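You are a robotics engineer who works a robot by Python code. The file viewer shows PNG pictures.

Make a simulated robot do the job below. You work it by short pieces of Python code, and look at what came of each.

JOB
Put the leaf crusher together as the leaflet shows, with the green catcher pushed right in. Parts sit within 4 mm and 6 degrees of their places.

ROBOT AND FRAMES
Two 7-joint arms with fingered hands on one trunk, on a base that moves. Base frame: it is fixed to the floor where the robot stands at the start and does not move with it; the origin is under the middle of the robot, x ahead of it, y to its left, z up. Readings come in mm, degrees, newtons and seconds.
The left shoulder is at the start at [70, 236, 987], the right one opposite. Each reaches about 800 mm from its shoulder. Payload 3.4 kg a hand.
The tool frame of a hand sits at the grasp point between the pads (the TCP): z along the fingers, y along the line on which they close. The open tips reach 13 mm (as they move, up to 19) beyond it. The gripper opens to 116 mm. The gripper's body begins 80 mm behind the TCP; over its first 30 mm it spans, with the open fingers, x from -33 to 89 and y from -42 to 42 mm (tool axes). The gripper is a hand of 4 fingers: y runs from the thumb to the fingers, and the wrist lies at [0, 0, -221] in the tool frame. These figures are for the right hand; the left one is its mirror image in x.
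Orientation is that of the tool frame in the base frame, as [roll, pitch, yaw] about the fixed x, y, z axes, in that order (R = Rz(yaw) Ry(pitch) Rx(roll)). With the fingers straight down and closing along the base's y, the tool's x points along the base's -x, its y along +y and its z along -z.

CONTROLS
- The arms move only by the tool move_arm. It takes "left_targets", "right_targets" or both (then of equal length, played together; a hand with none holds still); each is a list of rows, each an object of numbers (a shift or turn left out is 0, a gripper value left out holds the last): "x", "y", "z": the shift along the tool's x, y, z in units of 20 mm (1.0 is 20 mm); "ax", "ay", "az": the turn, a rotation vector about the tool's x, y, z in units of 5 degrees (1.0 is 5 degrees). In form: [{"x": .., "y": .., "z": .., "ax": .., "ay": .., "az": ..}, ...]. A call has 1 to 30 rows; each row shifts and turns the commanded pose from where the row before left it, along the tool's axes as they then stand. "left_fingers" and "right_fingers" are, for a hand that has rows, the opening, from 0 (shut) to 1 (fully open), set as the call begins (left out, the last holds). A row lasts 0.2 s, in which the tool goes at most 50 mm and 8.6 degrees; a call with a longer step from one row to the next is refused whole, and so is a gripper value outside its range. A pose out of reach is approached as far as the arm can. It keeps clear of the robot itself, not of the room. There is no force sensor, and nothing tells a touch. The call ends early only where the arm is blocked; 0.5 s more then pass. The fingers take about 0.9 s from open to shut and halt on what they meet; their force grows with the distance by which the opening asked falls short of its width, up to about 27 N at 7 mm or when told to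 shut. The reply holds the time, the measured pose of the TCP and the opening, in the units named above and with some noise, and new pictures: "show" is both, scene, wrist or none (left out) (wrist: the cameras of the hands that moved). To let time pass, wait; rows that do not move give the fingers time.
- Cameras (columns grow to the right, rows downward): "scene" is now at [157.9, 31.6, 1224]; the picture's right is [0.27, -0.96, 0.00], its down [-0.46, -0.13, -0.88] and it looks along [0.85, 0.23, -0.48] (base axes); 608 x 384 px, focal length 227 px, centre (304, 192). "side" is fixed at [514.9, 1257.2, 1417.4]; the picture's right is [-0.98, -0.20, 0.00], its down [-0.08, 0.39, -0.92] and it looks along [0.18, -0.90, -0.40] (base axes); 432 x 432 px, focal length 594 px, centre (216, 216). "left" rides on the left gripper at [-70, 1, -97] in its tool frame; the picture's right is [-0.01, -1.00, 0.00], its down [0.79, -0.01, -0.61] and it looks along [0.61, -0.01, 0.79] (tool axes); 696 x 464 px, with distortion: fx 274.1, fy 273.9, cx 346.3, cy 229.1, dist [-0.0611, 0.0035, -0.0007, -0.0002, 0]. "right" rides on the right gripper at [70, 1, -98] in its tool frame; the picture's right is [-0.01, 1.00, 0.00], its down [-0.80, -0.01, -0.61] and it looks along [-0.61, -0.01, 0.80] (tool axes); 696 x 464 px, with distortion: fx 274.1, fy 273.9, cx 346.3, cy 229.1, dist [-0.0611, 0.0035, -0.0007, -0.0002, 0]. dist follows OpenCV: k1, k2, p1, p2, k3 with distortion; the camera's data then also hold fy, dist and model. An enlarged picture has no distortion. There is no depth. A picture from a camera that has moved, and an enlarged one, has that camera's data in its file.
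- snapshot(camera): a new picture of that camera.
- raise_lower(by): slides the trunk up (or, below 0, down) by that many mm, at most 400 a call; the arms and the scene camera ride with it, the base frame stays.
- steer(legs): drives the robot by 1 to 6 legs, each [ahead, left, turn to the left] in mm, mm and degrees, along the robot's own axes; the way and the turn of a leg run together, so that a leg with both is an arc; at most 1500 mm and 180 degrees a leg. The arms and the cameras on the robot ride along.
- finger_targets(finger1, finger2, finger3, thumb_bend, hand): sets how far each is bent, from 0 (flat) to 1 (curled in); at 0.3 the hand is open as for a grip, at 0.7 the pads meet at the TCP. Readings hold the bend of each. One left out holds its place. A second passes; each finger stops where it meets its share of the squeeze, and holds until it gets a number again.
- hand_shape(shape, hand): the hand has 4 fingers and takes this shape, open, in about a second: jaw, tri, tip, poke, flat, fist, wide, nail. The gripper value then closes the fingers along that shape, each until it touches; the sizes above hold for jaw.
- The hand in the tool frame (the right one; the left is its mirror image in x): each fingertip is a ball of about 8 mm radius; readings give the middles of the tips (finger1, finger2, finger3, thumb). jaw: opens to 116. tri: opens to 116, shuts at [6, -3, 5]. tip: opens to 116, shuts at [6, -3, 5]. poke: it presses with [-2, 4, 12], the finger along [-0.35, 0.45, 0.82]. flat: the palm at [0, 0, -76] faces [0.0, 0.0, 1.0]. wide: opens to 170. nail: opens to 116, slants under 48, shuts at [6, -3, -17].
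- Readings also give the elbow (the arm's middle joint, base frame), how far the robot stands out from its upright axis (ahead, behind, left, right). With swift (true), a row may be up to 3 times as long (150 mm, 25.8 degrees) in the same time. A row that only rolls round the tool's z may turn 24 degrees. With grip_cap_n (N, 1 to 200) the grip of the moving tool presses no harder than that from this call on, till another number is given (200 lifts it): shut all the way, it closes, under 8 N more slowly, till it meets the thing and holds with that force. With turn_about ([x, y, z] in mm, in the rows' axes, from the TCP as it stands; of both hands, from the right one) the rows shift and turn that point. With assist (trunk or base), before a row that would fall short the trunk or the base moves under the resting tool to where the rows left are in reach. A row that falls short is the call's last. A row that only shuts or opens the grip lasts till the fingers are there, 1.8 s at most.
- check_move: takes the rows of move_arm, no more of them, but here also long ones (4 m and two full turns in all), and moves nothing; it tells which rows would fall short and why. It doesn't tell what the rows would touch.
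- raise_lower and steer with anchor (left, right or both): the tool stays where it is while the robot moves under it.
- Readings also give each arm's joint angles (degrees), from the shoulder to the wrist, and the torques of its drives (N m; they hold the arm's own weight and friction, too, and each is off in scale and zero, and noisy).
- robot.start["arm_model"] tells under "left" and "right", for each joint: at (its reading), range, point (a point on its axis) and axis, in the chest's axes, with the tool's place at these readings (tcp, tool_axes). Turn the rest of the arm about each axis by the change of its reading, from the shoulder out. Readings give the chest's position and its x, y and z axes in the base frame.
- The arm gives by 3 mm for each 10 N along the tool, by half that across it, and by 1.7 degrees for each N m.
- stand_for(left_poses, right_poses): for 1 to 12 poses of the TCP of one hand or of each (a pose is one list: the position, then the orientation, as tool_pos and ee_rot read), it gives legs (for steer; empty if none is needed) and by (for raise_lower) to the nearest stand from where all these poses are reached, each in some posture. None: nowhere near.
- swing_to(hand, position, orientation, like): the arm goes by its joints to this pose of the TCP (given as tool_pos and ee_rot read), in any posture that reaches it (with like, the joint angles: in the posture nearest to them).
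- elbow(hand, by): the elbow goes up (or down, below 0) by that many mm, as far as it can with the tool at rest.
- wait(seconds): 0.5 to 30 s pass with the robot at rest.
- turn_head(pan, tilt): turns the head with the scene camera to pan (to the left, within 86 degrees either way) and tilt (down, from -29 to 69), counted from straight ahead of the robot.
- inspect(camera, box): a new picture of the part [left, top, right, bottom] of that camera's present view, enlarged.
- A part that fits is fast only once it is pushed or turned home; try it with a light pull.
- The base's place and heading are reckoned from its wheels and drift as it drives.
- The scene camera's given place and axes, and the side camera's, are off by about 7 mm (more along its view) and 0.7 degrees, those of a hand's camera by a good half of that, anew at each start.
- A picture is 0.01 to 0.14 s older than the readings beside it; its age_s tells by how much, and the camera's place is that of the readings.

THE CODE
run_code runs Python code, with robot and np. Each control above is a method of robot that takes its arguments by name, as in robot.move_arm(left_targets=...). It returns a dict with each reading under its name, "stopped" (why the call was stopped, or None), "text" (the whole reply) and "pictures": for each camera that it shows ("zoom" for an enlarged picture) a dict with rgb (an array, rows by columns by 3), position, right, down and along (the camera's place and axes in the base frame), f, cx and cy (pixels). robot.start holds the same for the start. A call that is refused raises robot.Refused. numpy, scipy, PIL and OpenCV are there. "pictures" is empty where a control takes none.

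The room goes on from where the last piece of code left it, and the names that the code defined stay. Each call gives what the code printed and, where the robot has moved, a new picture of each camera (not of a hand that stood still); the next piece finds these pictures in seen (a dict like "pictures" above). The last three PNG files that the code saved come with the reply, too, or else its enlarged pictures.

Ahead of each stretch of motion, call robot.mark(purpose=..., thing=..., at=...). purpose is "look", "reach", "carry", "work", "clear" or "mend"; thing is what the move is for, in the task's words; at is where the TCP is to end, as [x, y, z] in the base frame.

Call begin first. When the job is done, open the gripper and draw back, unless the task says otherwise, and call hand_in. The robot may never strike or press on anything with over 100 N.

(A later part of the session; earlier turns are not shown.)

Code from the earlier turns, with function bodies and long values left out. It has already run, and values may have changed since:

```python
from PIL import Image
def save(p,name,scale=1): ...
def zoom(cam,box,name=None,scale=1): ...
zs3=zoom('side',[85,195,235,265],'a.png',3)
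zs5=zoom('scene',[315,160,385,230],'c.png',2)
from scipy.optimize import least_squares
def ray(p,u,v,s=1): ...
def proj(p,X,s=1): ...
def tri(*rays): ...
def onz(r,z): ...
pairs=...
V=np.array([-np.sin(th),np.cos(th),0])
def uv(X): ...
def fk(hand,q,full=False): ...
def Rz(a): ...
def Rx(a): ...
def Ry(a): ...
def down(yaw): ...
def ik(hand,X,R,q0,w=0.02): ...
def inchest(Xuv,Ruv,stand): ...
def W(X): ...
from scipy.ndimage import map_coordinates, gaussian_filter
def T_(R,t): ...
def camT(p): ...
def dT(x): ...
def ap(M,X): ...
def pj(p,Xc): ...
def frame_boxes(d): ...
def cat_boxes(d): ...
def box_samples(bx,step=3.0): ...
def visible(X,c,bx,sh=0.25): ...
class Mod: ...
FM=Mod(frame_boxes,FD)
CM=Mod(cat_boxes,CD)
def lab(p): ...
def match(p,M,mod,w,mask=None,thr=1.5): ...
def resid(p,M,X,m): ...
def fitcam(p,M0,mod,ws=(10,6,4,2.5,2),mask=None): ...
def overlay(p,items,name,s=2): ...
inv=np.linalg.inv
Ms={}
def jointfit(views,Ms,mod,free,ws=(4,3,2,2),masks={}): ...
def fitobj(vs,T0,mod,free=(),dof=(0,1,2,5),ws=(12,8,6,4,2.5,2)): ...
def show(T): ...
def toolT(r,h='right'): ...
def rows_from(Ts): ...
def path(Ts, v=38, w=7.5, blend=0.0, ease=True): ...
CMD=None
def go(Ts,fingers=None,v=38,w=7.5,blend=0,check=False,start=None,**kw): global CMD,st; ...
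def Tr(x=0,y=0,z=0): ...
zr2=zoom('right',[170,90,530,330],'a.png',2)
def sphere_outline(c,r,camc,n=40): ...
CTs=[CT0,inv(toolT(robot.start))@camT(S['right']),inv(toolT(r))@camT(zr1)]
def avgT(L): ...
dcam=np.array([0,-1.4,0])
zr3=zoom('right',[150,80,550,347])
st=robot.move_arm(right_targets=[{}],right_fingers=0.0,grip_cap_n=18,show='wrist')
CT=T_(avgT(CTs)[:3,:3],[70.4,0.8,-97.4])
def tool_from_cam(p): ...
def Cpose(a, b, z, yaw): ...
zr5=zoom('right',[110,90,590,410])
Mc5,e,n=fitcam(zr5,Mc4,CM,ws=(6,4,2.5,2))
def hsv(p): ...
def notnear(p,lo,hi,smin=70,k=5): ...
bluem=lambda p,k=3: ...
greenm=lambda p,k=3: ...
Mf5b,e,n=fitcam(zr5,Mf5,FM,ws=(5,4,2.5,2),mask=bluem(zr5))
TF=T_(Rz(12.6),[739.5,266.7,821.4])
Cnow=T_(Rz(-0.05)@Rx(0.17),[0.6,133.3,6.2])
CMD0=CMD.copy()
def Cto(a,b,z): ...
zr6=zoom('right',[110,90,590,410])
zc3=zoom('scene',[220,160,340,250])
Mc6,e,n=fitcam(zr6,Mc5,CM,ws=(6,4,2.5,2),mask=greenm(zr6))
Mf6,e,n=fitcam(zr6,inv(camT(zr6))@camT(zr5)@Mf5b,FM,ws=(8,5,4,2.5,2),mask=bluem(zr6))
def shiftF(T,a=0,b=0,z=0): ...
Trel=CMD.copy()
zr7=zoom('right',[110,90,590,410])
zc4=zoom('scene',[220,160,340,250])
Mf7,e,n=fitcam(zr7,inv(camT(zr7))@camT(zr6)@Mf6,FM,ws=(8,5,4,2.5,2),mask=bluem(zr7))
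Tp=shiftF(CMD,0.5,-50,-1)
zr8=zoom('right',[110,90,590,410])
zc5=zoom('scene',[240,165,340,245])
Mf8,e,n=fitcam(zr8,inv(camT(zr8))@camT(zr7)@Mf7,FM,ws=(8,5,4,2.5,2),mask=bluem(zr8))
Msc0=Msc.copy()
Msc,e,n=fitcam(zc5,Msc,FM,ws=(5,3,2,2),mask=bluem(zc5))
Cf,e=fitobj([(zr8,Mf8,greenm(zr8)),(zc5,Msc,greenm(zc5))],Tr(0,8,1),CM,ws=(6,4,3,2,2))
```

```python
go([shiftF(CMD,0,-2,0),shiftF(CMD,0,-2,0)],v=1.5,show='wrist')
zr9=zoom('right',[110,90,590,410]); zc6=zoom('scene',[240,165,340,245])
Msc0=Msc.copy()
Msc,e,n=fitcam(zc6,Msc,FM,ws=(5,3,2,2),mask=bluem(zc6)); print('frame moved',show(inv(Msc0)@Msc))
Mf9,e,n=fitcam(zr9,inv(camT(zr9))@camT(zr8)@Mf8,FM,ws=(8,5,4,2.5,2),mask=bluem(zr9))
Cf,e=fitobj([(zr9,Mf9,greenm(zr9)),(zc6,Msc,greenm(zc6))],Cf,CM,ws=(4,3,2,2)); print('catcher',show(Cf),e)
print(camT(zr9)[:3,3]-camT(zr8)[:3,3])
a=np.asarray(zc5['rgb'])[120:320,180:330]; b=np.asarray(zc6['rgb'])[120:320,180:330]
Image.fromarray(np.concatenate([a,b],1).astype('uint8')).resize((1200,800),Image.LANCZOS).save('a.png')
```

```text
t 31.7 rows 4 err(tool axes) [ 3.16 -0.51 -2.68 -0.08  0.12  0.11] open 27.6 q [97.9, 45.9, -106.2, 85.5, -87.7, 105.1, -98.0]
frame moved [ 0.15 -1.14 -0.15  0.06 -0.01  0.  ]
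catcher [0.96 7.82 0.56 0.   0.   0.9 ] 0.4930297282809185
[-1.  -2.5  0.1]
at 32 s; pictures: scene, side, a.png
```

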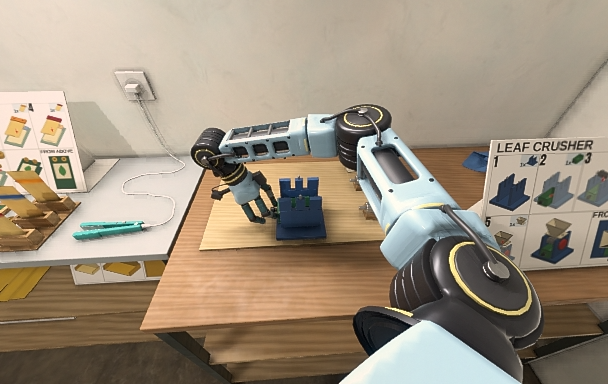

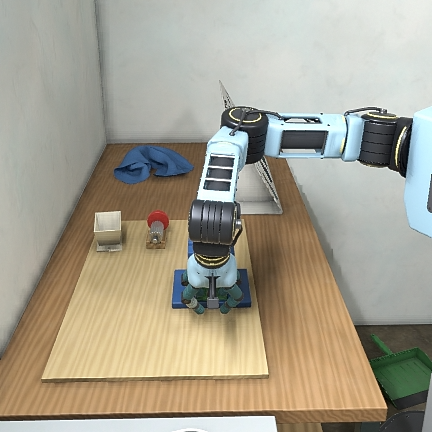

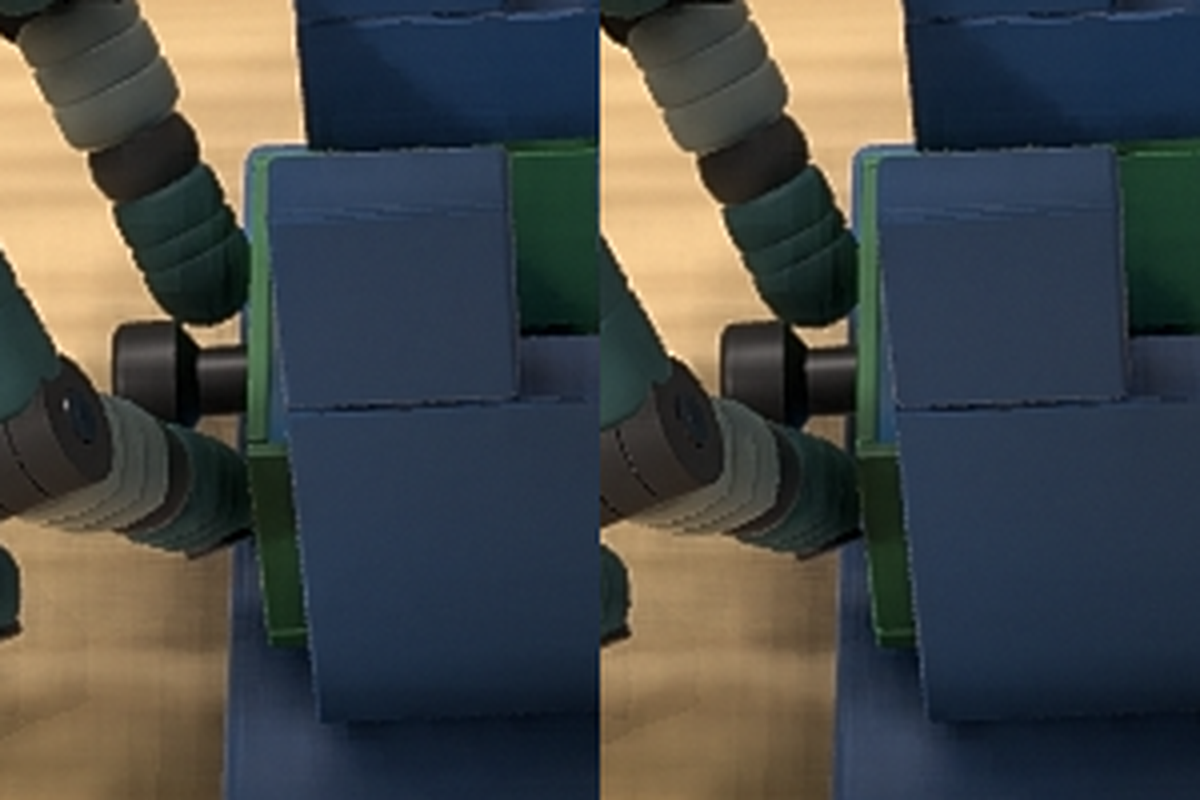

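```python
class Cyl:
    # coaxial cylinders along x; fn(d) -> rows (x0,x1,r)
    def __init__(s,fn,d):
        s.fn=fn; s.d=np.array(d,float); I=[];Tt=[];A=[];K=[]
        for i,(x0,x1,r) in enumerate(fn(s.d)):
            n=max(2,int((x1-x0-3)/2.5))
            for a in np.radians(np.arange(0,360,4)):
                for t in np.linspace(1.5/(x1-x0),1-1.5/(x1-x0),n): I.append(i);Tt.append(t);A.append(a);K.append(0)
            for t in (0,1):
                for a in np.linspace(0,2*np.pi,int(2*np.pi*r/2),endpoint=False): I.append(i);Tt.append(t);A.append(a);K.append(1)
        s.I,s.T,s.A,s.K=map(np.array,(I,Tt,A,K)); s.N=np.c_[0*s.A,np.cos(s.A),np.sin(s.A)]
        s.D=np.where(s.K[:,None]==0,np.array([[1,0,0.]]),np.c_[0*s.A,-np.sin(s.A),np.cos(s.A)])
    def pts(s,d=None):
        c=np.array(s.fn(s.d if d is None else d),float)[s.I]; X=s.N*c[:,2:3]; X[:,0]=c[:,0]+s.T*(c[:,1]-c[:,0]); return X
    def vis(s,c):
        X=s.pts(); d=c-X; d2=d.copy(); d2[:,0]=0; d2/=np.linalg.norm(d2,axis=1)[:,None]
        ok=(s.K==1)|(np.abs((d2*s.N).sum(1))<np.sin(np.radians(2.05)))
        idx=np.where(ok)[0]; dn=d[idx]/np.linalg.norm(d[idx],axis=1)[:,None]
        Y=X[idx,None]+dn[:,None]*np.r_[np.arange(0.5,10,0.5),np.arange(10,120,2)][None,:,None]; rr=np.hypot(Y[...,1],Y[...,2]); hid=np.zeros(len(idx),bool)
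        for x0,x1,r in s.fn(s.d): hid|=((Y[...,0]>x0+.1)&(Y[...,0]<x1-.1)&(rr<r-.1)).any(1)
        ok[idx[hid]]=False; return ok
R1=Cyl(lambda d:[(-d[1],d[1],d[0]),(d[1],d[3],d[2]),(-d[3],-d[1],d[2])],[15,28,4.8,48])
R2=Cyl(lambda d:[(-d[1],d[1],d[0]),(d[1],d[3],d[2]),(-d[4],-d[1],d[2]),(-d[5],-d[4],d[6])],[15,28,4.8,47,53,67,25])
vs=[(zs3,Ms['side'],None),(zs5,Ms['sc0'],None)]
out={}
for nm,mod,a in (('r1',R1,0),('r2',R2,120)):
    e0=tri(*[(inv(M)[:3,3],inv(M)[:3,:3]@np.array([(u/s_-p['cx'])/p['f'],(v/s_-p['cy'])/p['f'],1])/np.linalg.norm([(u/s_-p['cx'])/p['f'],(v/s_-p['cy'])/p['f'],1])) for (p,u,v,s_),M in zip(pairs[nm+'_endL'],(Ms['side'],Ms['sc0']))])
    print(e0)
    T0=T_(Rz(90),e0[0]-[0,48,0])
    T,e=fitobj(vs,T0,mod,ws=(8,6,4)); T,e=fitobj(vs,T,mod,free=range(len(mod.d)),ws=(5,4,3,2,2)); print(nm,show(T),mod.d,e); out[nm]=T
TR1f,TR2f=out['r1'],out['r2']
overlay(zs5,[(Ms['sc0']@TR1f,R1,(255,0,0)),(Ms['sc0']@TR2f,R2,(0,255,0))],'a.png')
overlay(zs3,[(Ms['side']@TR1f,R1,(255,0,0)),(Ms['side']@TR2f,R2,(0,255,0))],'b.png',3)
```

```text
(array([   1.43, -163.41,   16.02]), [0.6, 0.6])
r1 [   1.71 -210.8    15.43    0.      0.     90.08] [14.65 28.99  4.8  47.77] 0.3106767591267199
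(array([ 120.54, -163.33,   16.16]), [0.6, 0.6])
r2 [ 120.62 -211.     15.77    0.      0.     89.98] [14.68 28.57  4.9  47.66 52.14 65.53 24.79] 0.3338432660608311
at 32 s; pictures: a.png, b.png
```

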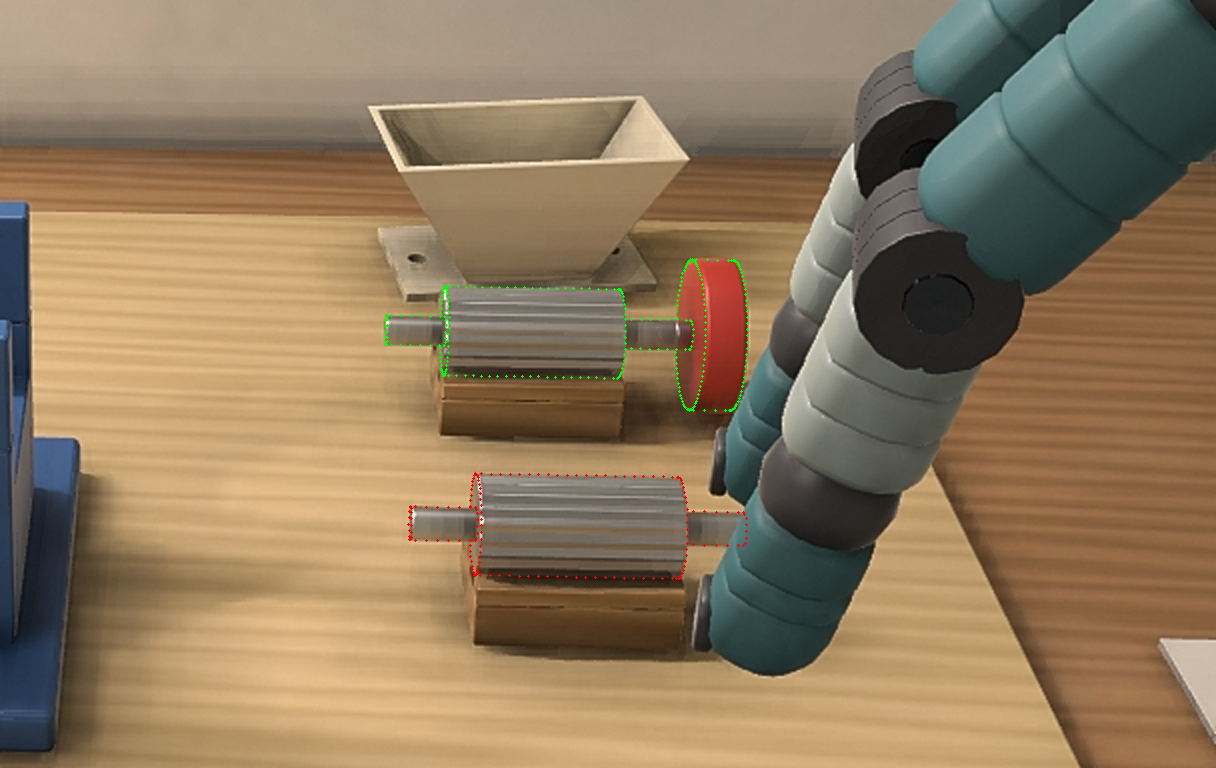

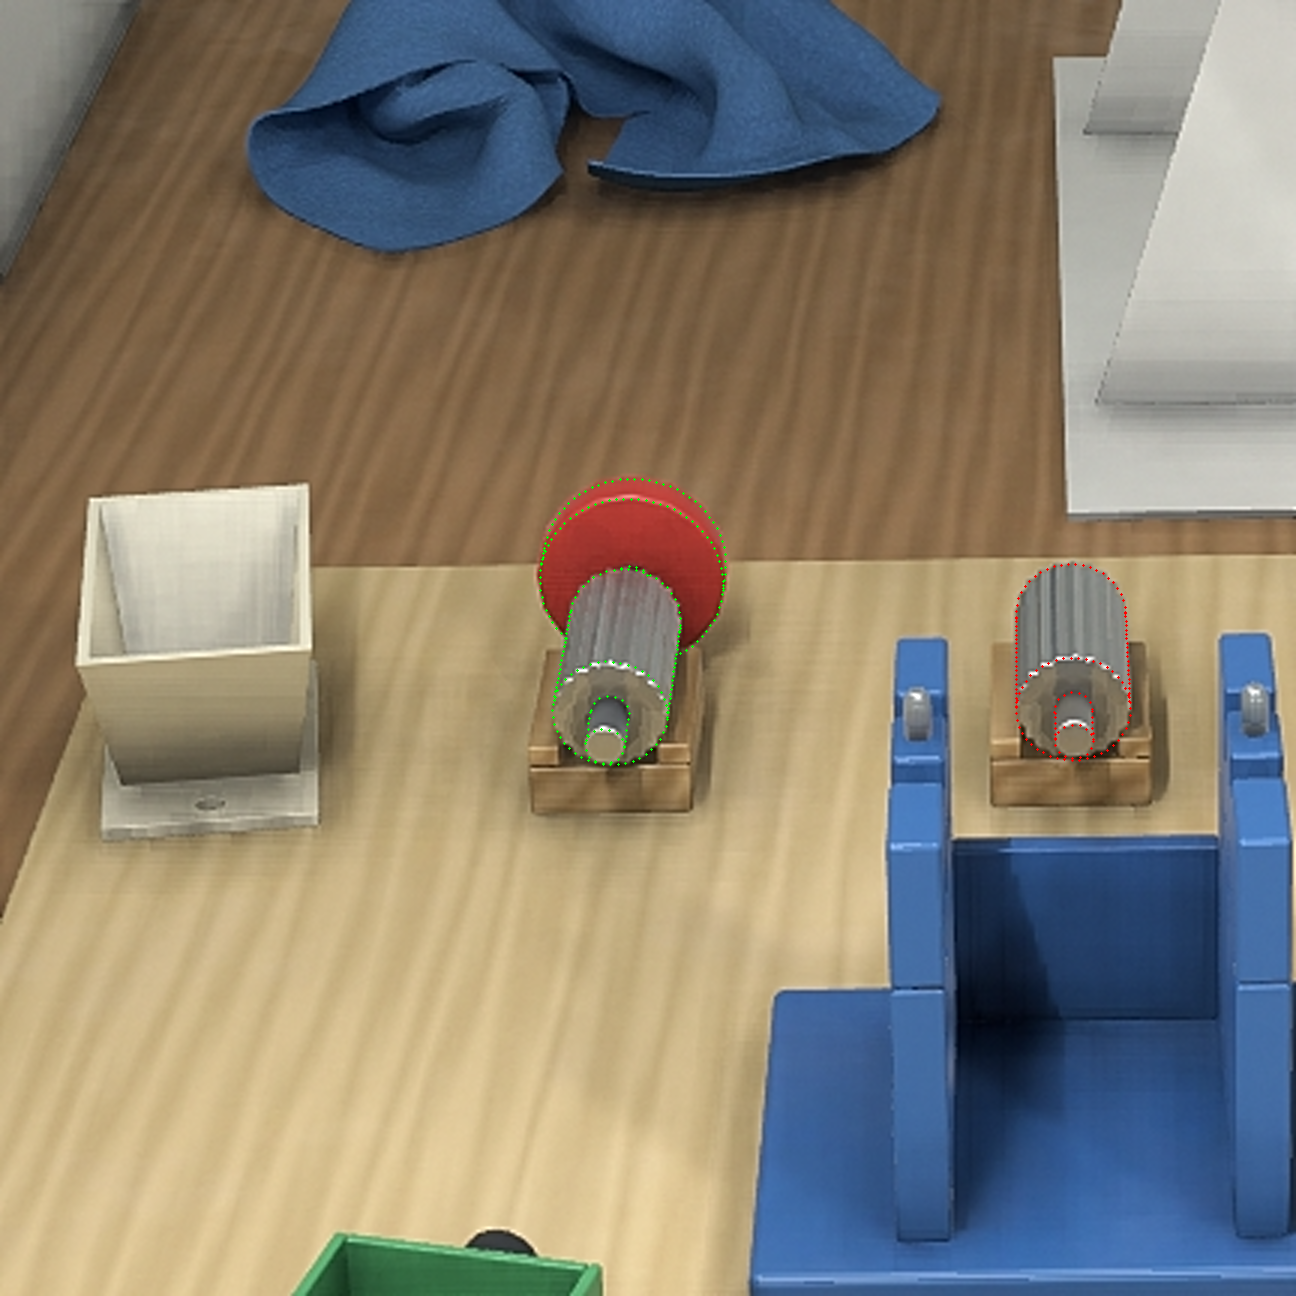

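```python
def cr_boxes(d):
    L,Wd,h1,h2,wi=d
    return np.array([((-L,-Wd,0),(L,Wd,h1)),((-L,-Wd,h1),(L,-wi,h2)),((-L,wi,h1),(L,Wd,h2))],float)
KM=Mod(cr_boxes,[28,21.5,14,19.5,13.5])
zs8=zoom('side',[135,200,181,256])
vs=[(zs3,Ms['side'],None),(zs5,Ms['sc0'],None),(zs8,Ms['side'],None)]
for TR in (TR1f,TR2f):
    T0=TR.copy(); T0[2,3]=-12
    T,e=fitobj(vs,T0,KM,free=range(5),dof=(0,1),ws=(4,3,2,2)); print(show(T),KM.d,e)
overlay(zs8,[(Ms['side']@T,KM,(255,0,0)),(Ms['side']@TR2f,R2,(0,255,0))],'a.png')
overlay(zs5,[(Ms['sc0']@T,KM,(255,0,0))],'b.png')
```

```text
[   2.46 -210.15  -12.      0.      0.     90.08] [29.28 20.65 13.71 19.6  11.48] 0.31615634468173986
[ 121.31 -209.84  -12.      0.      0.     89.98] [29.61 20.51 13.85 20.23 11.37] 0.34764747227495474
at 32 s; pictures: a.png, b.png
```

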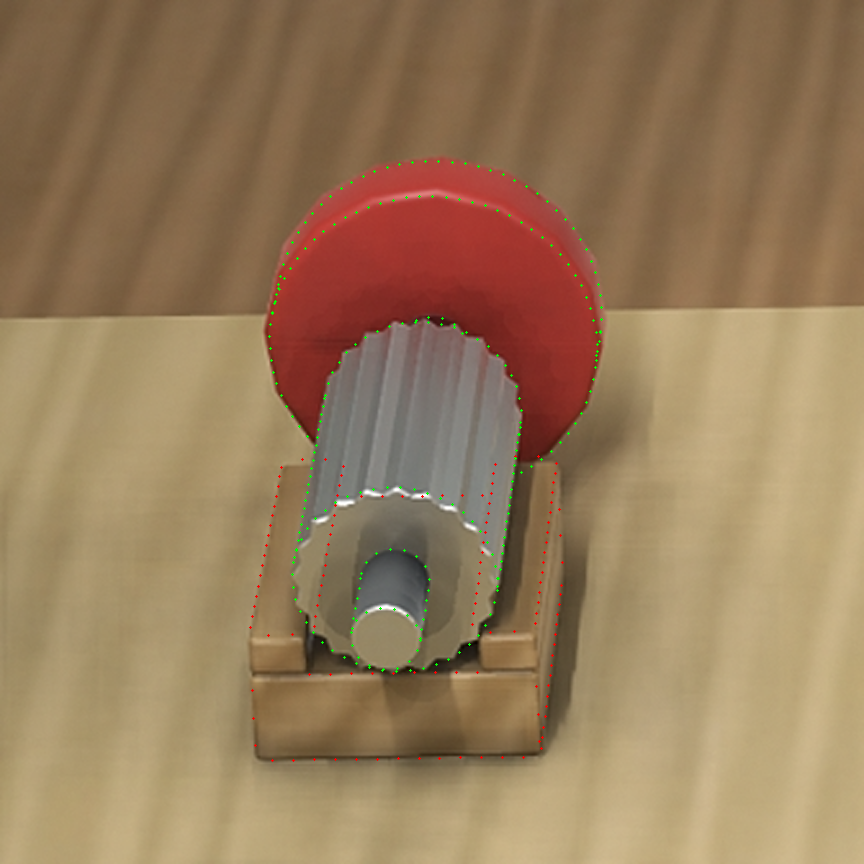

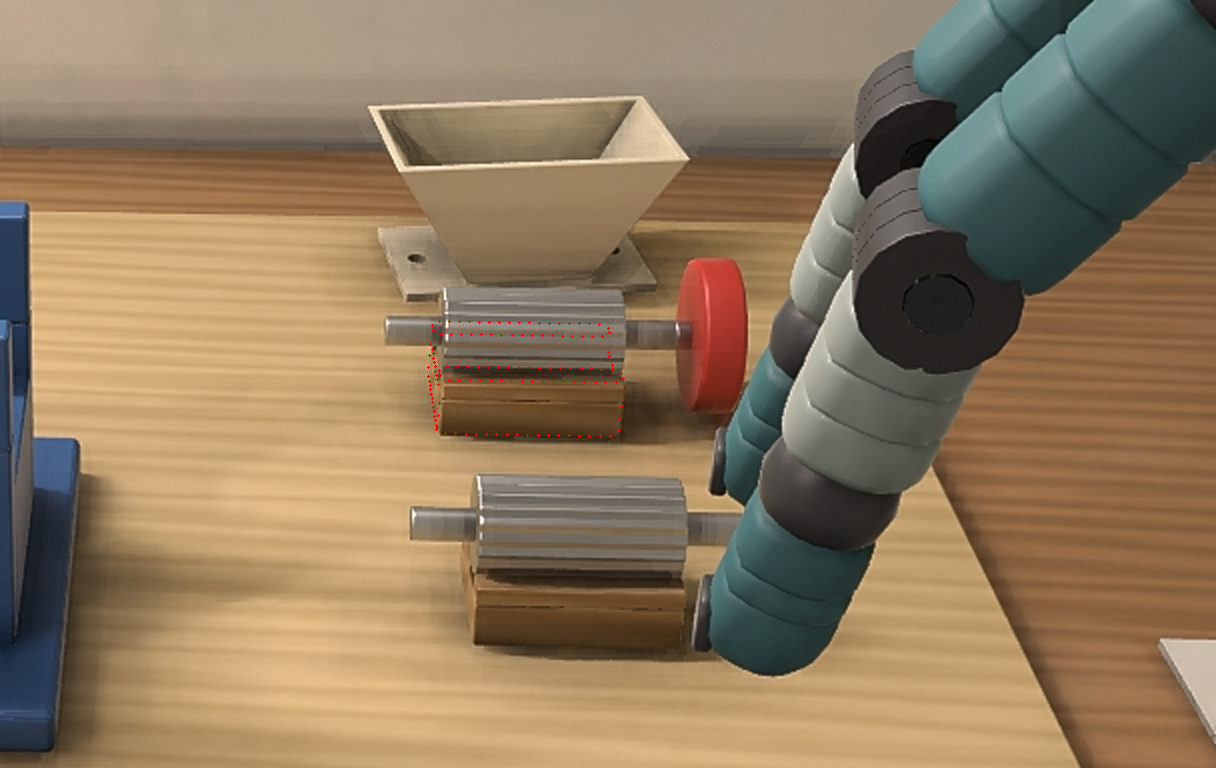

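```python
TF0=T_(Rz(12.5),[739.0,266.7,821.6])   # where the frame stood at first
TF=TF0@Tr(y=-1.1)
print(show(inv(TF)@CMD))
def Fp(a,b,z,R): return TF@T_(R,[a,b,z])
Tpre=TF0@T_(down(90),[1.7,-210.8,22.3+42])
c=inv(TF)@CMD
wps=[shiftF(CMD,0,22,14),Fp(0,95,135,Rz(90)@Ry(12)@Rx(180)),Fp(0,20,160,Rz(90)@Ry(4)@Rx(180)),Fp(1,-130,150,down(90)),Tpre@Tr(z=-25),Tpre]
pp=path([CMD]+wps,blend=1.0)
for T in pp: print(ap(inv(TF)@T,[-19,0,5]).round(),ap(inv(TF)@T,[19,0,5]).round())
go(wps,blend=1.0,check=True)
```

```text
[  -0.01   83.99   20.26 -179.96   25.72   91.32]
[ 0. 65. 24.] [-0. 99.  8.]
[ 0. 71. 33.] [ -0. 106.  17.]
[ 0. 81. 54.] [ -0. 116.  39.]
[ 0. 81. 87.] [ -0. 117.  75.]
[  0.  73. 118.] [ -0. 110. 109.]
[  0.  52. 139.] [ -0.  90. 133.]
[  0.  19. 150.] [  0.  57. 146.]
[  0. -16. 154.] [  0.  21. 151.]
[  0. -52. 152.] [  0. -14. 151.]
[  1. -88. 150.] [  1. -50. 149.]
[   1. -124.  146.] [  1. -86. 146.]
[   1. -157.  135.] [   1. -119.  135.]
[   1. -187.  116.] [   1. -149.  116.]
[   2. -214.   92.] [   2. -176.   92.]
[   2. -225.   70.] [   2. -187.   70.]
[   2. -229.   59.] [   2. -191.   59.]
15 every row is in reach
right fingertips at the last pose, as now bent (base frame): [[802.0, 85.0, 880.0], [812.0, 48.0, 880.0], [770.0, 39.0, 881.0], [761.0, 75.0, 880.0]]
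at 32 s; pictures: scene, side
```

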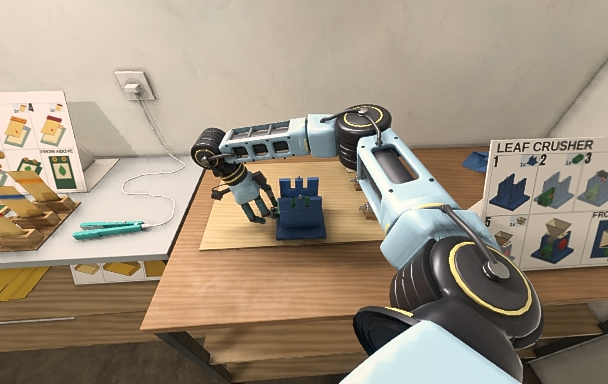

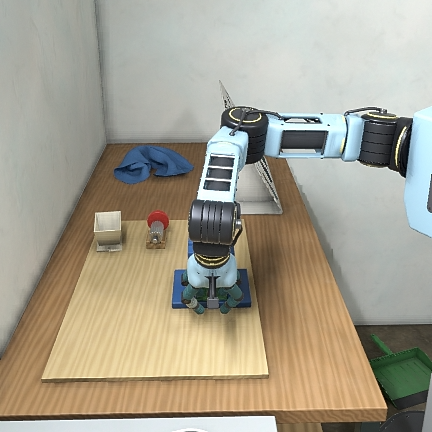

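```python
za=zoom('scene',[460,125,540,175],'a.png',1)
zb=zoom('side',[200,70,260,130],'b.png',1)
```

```text
at 32 s; pictures: a.png, b.png
```

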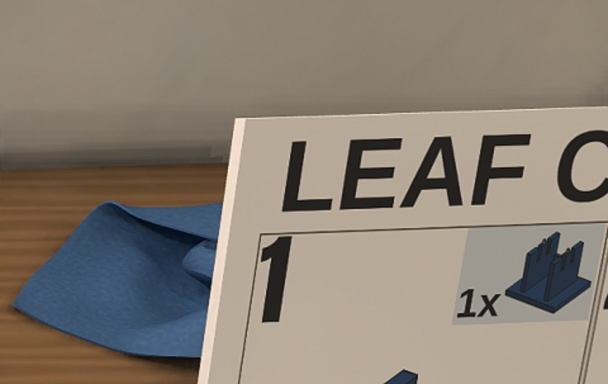

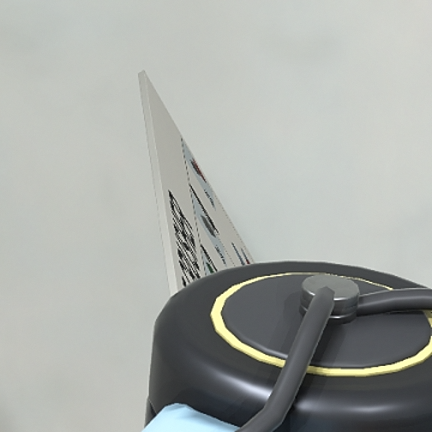

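```python
o,d=ray(za,236,118); t=(-320-o@V)/(d@V); Lc=o+t*d; print('leaflet corner',uv(Lc))
robot.mark(purpose='reach',thing='plain roller',at=(TF0@T_(down(90),[1.7,-210.8,22.3]))[:3,3].round().tolist())
go(wps,blend=1.0,fingers=0.45,show='wrist')
print('elbow',uv(st['right_elbow']))
CTs.append(inv(toolT(st))@camT(st['pictures']['right'])); print(show(CTs[-1]))
zq1=zoom('right',[200,40,500,280])
CTc=Tr(*dcam)@CT
def camW(p): return camT(p)@inv(CT)@CTc
Mr=inv(camW(zq1))@TF0@TR1f
T,e=fitobj([(zq1,inv(camW(zq1))@TF0,None)],TR1f,R1,ws=(14,10,6,4,2.5,2)); print(show(T),e)
overlay(zq1,[(Mr,R1,(0,0,255)),(inv(camW(zq1))@TF0@T,R1,(255,0,0))],'a.png')
zs9=zoom('side',[160,170,260,270],'b.png',2)
```

```text
leaflet corner [ 760.92 -320.   1043.62]
t 35.9 rows 15 err(tool axes) [ 0.21  1.08  1.3   0.1   0.   -0.3 ] open 52.2 q [101.8, 119.3, -91.7, 117.1, -91.5, 100.0, -137.5]
elbow [ 529.85 -297.57 1056.1 ]
[ 69.51   1.27 -96.7  -37.39   0.05  90.53]
[   4.25 -213.86   17.42    0.      0.     90.25] 0.3325519774237392
at 36 s; pictures: scene, right, side, a.png, b.png
```

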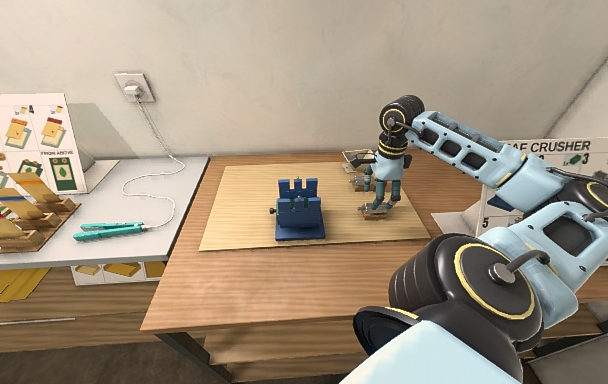

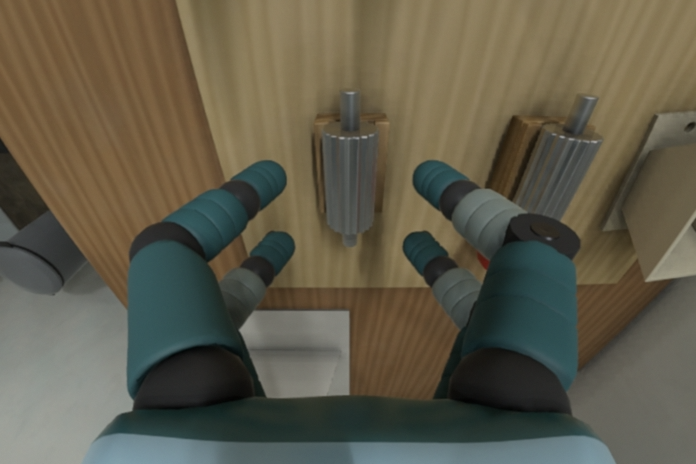

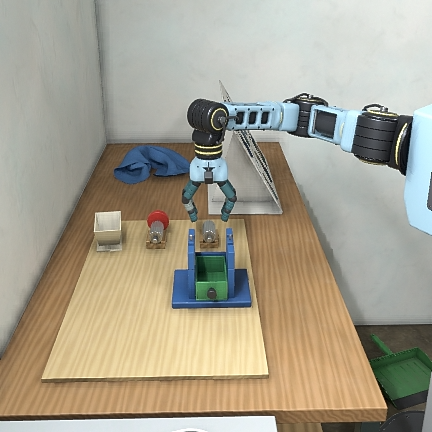

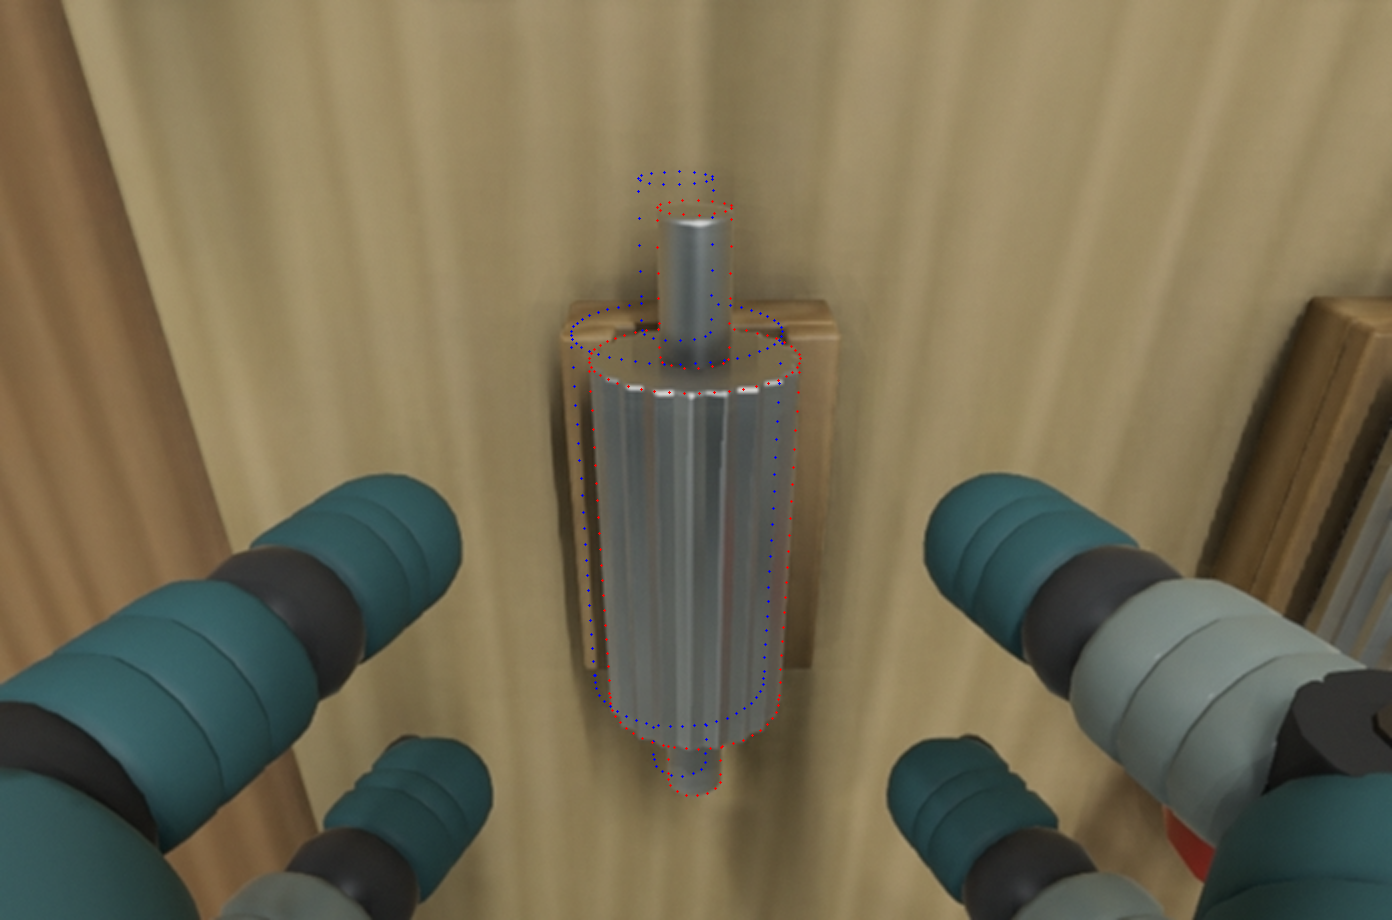

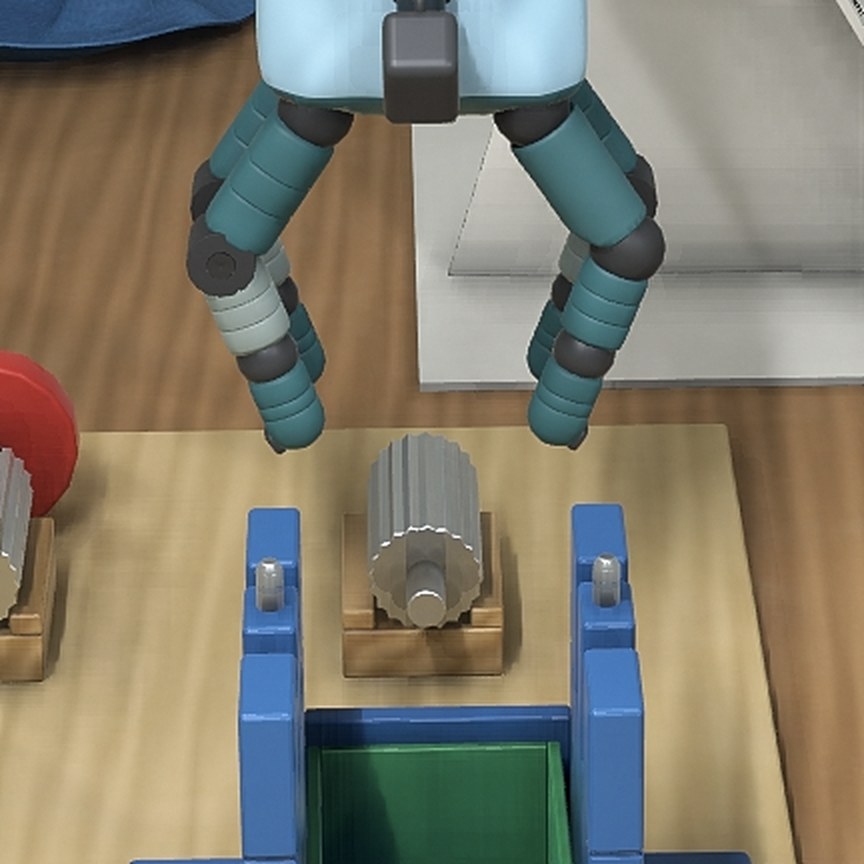

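```python
def tip_match(p,Mt,tips,w,r=8.0,half=75):
    # Mt: tool->camera. returns per tip edge points on the round end
    res=[]; L=lab(p); H,Wd=p['rgb'].shape[:2]
    for t in tips:
        c=ap(Mt,[t])[0]; back=ap(Mt,[t+np.array([0,np.sign(t[1])*3,-10])])[0]
        pc=pj(p,c[None])[0]; dv=pc-pj(p,back[None])[0]; dv/=np.linalg.norm(dv)
        O=pj(p,sphere_outline(c,r,np.zeros(3),72)); n=O-O.mean(0); n/=np.linalg.norm(n,axis=1)[:,None]
        k=(n@dv>np.cos(np.radians(half)))&(O[:,0]>w+2)&(O[:,0]<Wd-w-3)&(O[:,1]>w+2)&(O[:,1]<H-w-3); O=O[k]; n=n[k]
        s=np.arange(-w-1,w+1.01,.5); Q=O[:,None]+s[None,:,None]*n[:,None]
        prof=np.stack([map_coordinates(L[...,ch],[Q[...,1],Q[...,0]],order=1) for ch in range(3)],-1)
        g=np.linalg.norm(prof[:,2:]-prof[:,:-2],axis=2); j=g.argmax(1)
        q=O+s[1:-1][j][:,None]*n
        d=np.c_[(q[:,0]+.5-p['cx'])/p['f'],(q[:,1]+.5-p['cy'])/p['f'],np.ones(len(q))]; d/=np.linalg.norm(d,axis=1)[:,None]
        res.append(d[g.max(1)>4] if len(q) else d)
    return res
def nomtips(op): y=op/2+8; return np.array([[19,y,5],[-19,y,5],[-19,-y,5],[19,-y,5.]])
sets=[(zr2,87.7),(zr3,87.7),(zq1,52.2),(zr7,27.4)]
x=np.r_[dcam,0,0,0,8.0]
for w in (10,6,4,3):
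    C_=Tr(*x[:3])@CT@dT(np.r_[0,0,0,x[3:6]])
    mm=[tip_match(p,inv(C_),nomtips(op),w,x[6]) for p,op in sets]
    def f(x):
        Mi=inv(Tr(*x[:3])@CT@dT(np.r_[0,0,0,x[3:6]])); o=[x[:3]/4,x[3:6]/0.4,[(x[6]-8)/0.3]]
        for (p,op),m in zip(sets,mm):
            for t,d in zip(ap(Mi,nomtips(op)),m):
                if len(d): o.append((np.linalg.norm(np.cross(t,d),axis=1)-x[6])/0.5)
        return np.concatenate(o)
    s=least_squares(f,x,loss='cauchy',f_scale=0.5); x=s.x
print(x,np.median(abs(s.fun))*0.5)
CTc=Tr(*x[:3])@CT@dT(np.r_[0,0,0,x[3:6]]); rtip=x[6]
out=np.concatenate([sphere_outline(t,rtip,CTc[:3,3]) for t in nomtips(52.2)])
T,e=fitobj([(zq1,inv(camW(zq1))@TF0,None)],T,R1,ws=(10,6,4,2.5,2)); print(show(T),e, 'tool in F0',show(inv(TF0)@tool_from_cam(zq1)))
overlay(zq1,[(inv(CTc),out,(255,0,0))],'a.png')
zc7=zoom('scene',[255,165,415,245])
Msc,e,n=fitcam(zc7,Msc,FM,ws=(5,3,2,2),mask=bluem(zc7))
zc8=zoom('scene',[345,170,415,230])
Tt0=inv(TF0)@tool_from_cam(zq1); M0=Msc@Tr(y=1.1)
o1=np.concatenate([sphere_outline(t,8,inv(M0@Tt0)[:3,3]) for t in nomtips(52.2)])
o2=np.concatenate([sphere_outline(t,8,inv(Ms['side']@Tt0)[:3,3]) for t in nomtips(52.2)])
overlay(zc8,[(M0@Tt0,o1,(255,0,0)),(M0@T,R1,(255,255,0))],'b.png')
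overlay(zs9,[(Ms['side']@Tt0,o2,(255,0,0)),(Ms['side']@T,R1,(255,255,0))],'c.png')
```

```text
[ 2.06 -1.31  0.44 -0.77 -0.04 -0.49  7.74] 0.14055756572121103
[   4.03 -213.77   18.23    0.      0.     90.55] 0.2894597969321865 tool in F0 [   3.34 -211.54   62.34 -179.92    0.03   90.34]
at 36 s; pictures: a.png, b.png, c.png
```

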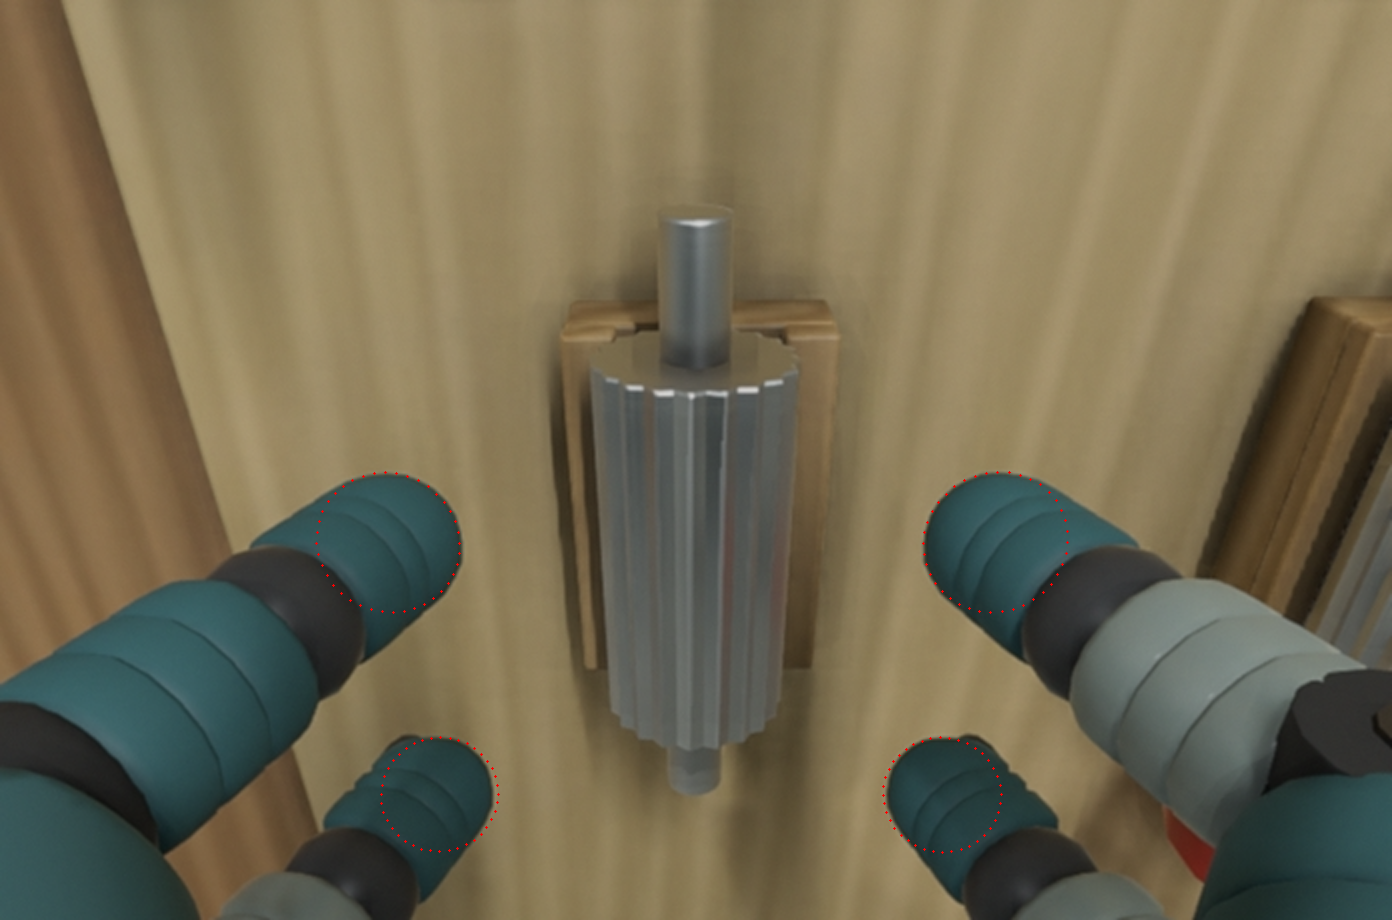

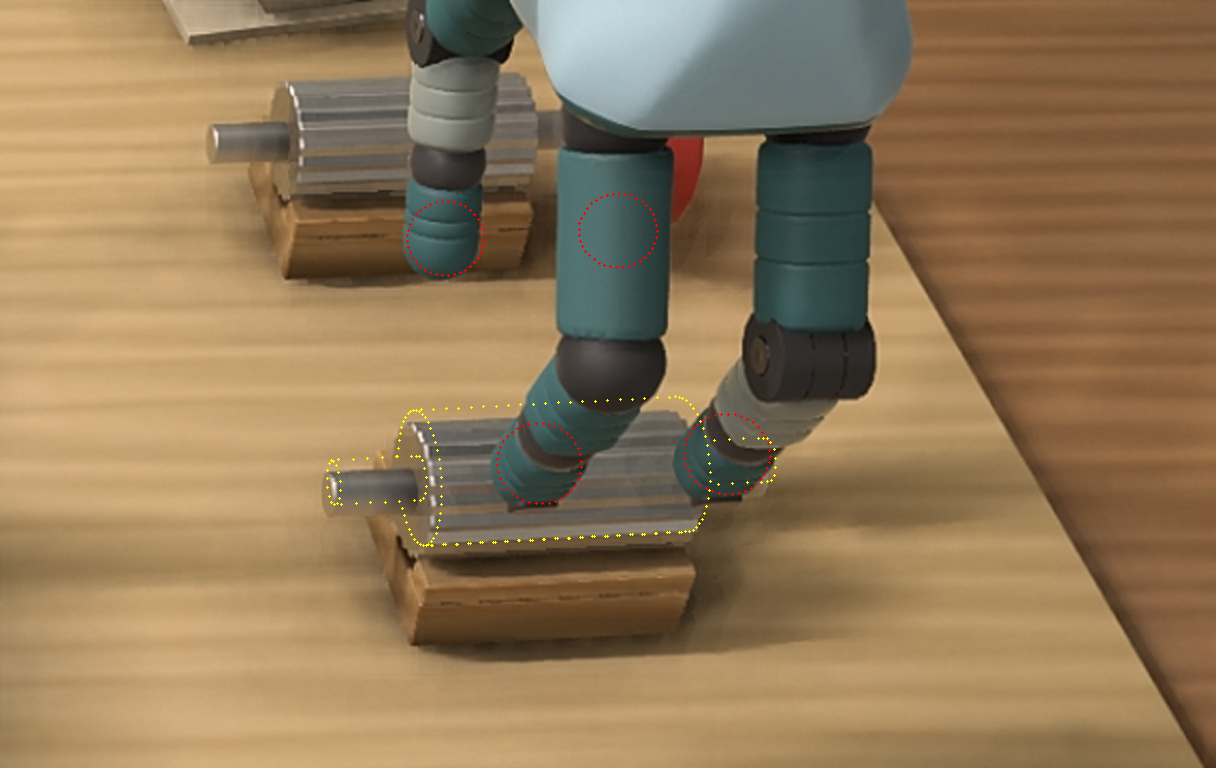

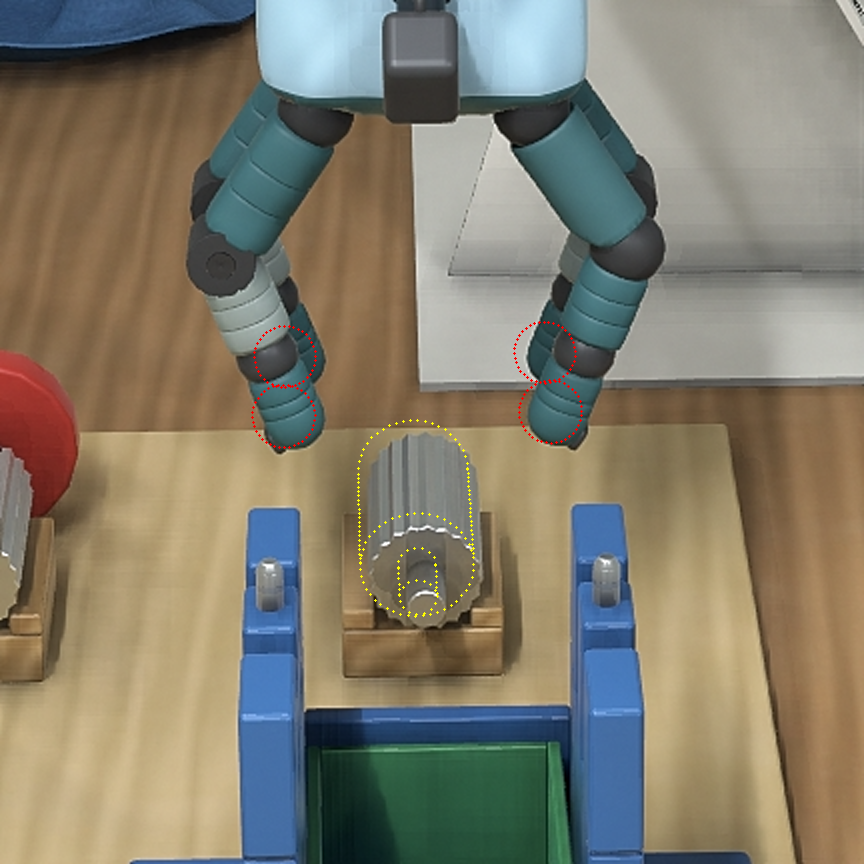

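```python
def fit_tool(vs,T0,op,sel,ws=(8,5,3),sc=1.0):
    T=T0.copy(); tp=nomtips(op)
    for w in ws:
        mm=[tip_match(p,M@T,tp[k],w,rtip) for (p,M),k in zip(vs,sel)]
        def f(x):
            o=[x[:3]/5,x[3:]/0.2]
            for (p,M),k,m in zip(vs,sel,mm):
                for t,d in zip(ap(M@T@dT(x),tp[k]),m):
                    if len(d): o.append((np.linalg.norm(np.cross(t,d),axis=1)-rtip)/0.5)
            return np.concatenate(o)
        s=least_squares(f,np.zeros(6),loss='cauchy',f_scale=0.5); T=T@dT(s.x)
    return T
Tts=fit_tool([(zc8,M0),(zs9,Ms['side'])],Tt0@Tr(y=-2),52.2,[[0,2,3],[0,3]]); print('tool',show(Tts))
Trs,e=fitobj([(zc8,M0,None),(zs9,Ms['side'],None)],TR1f,R1,ws=(4,3,2,2)); print('roller',show(Trs),e)
print('roller in tool, static',show(inv(Tts)@Trs)); print('roller in tool, hand',show(inv(Tt0)@T))
print('dist from cam',np.linalg.norm((inv(CTc)@inv(Tts)@Trs)[:3,3]),np.linalg.norm((inv(CTc)@inv(Tt0)@T)[:3,3]))
o1=np.concatenate([sphere_outline(t,rtip,inv(M0@Tts)[:3,3]) for t in nomtips(52.2)])
o2=np.concatenate([sphere_outline(t,rtip,inv(Ms['side']@Tts)[:3,3]) for t in nomtips(52.2)])
overlay(zc8,[(M0@Tts,o1,(255,0,0)),(M0@Trs,R1,(255,255,0))],'b.png')
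overlay(zs9,[(Ms['side']@Tts,o2,(255,0,0)),(Ms['side']@Trs,R1,(255,255,0))],'c.png')
T2,e=fitobj([(zq1,inv(camW(zq1))@TF0,None)],T,R1,dof=(0,1,2,4,5),ws=(3,2,2)); print(show(T2),e)
overlay(zq1,[(inv(camW(zq1))@TF0@T2,R1,(255,0,0))],'a.png')
```

```text
tool [   1.36 -209.64   61.55 -179.84   -1.88   89.93]
roller [   1.82 -211.69   16.43    0.      0.     90.22] 0.46946174290940135
roller in tool, static [ -3.53   0.59  45.03 179.85  -1.89  -0.29]
roller in tool, hand [ -2.21   0.74  44.11 179.92   0.03  -0.21]
dist from cam 161.04367591926993 159.61850510189348
[   4.03 -213.72   18.31    0.     -0.08   90.55] 0.29458962555149676
at 36 s; pictures: b.png, c.png, a.png
```

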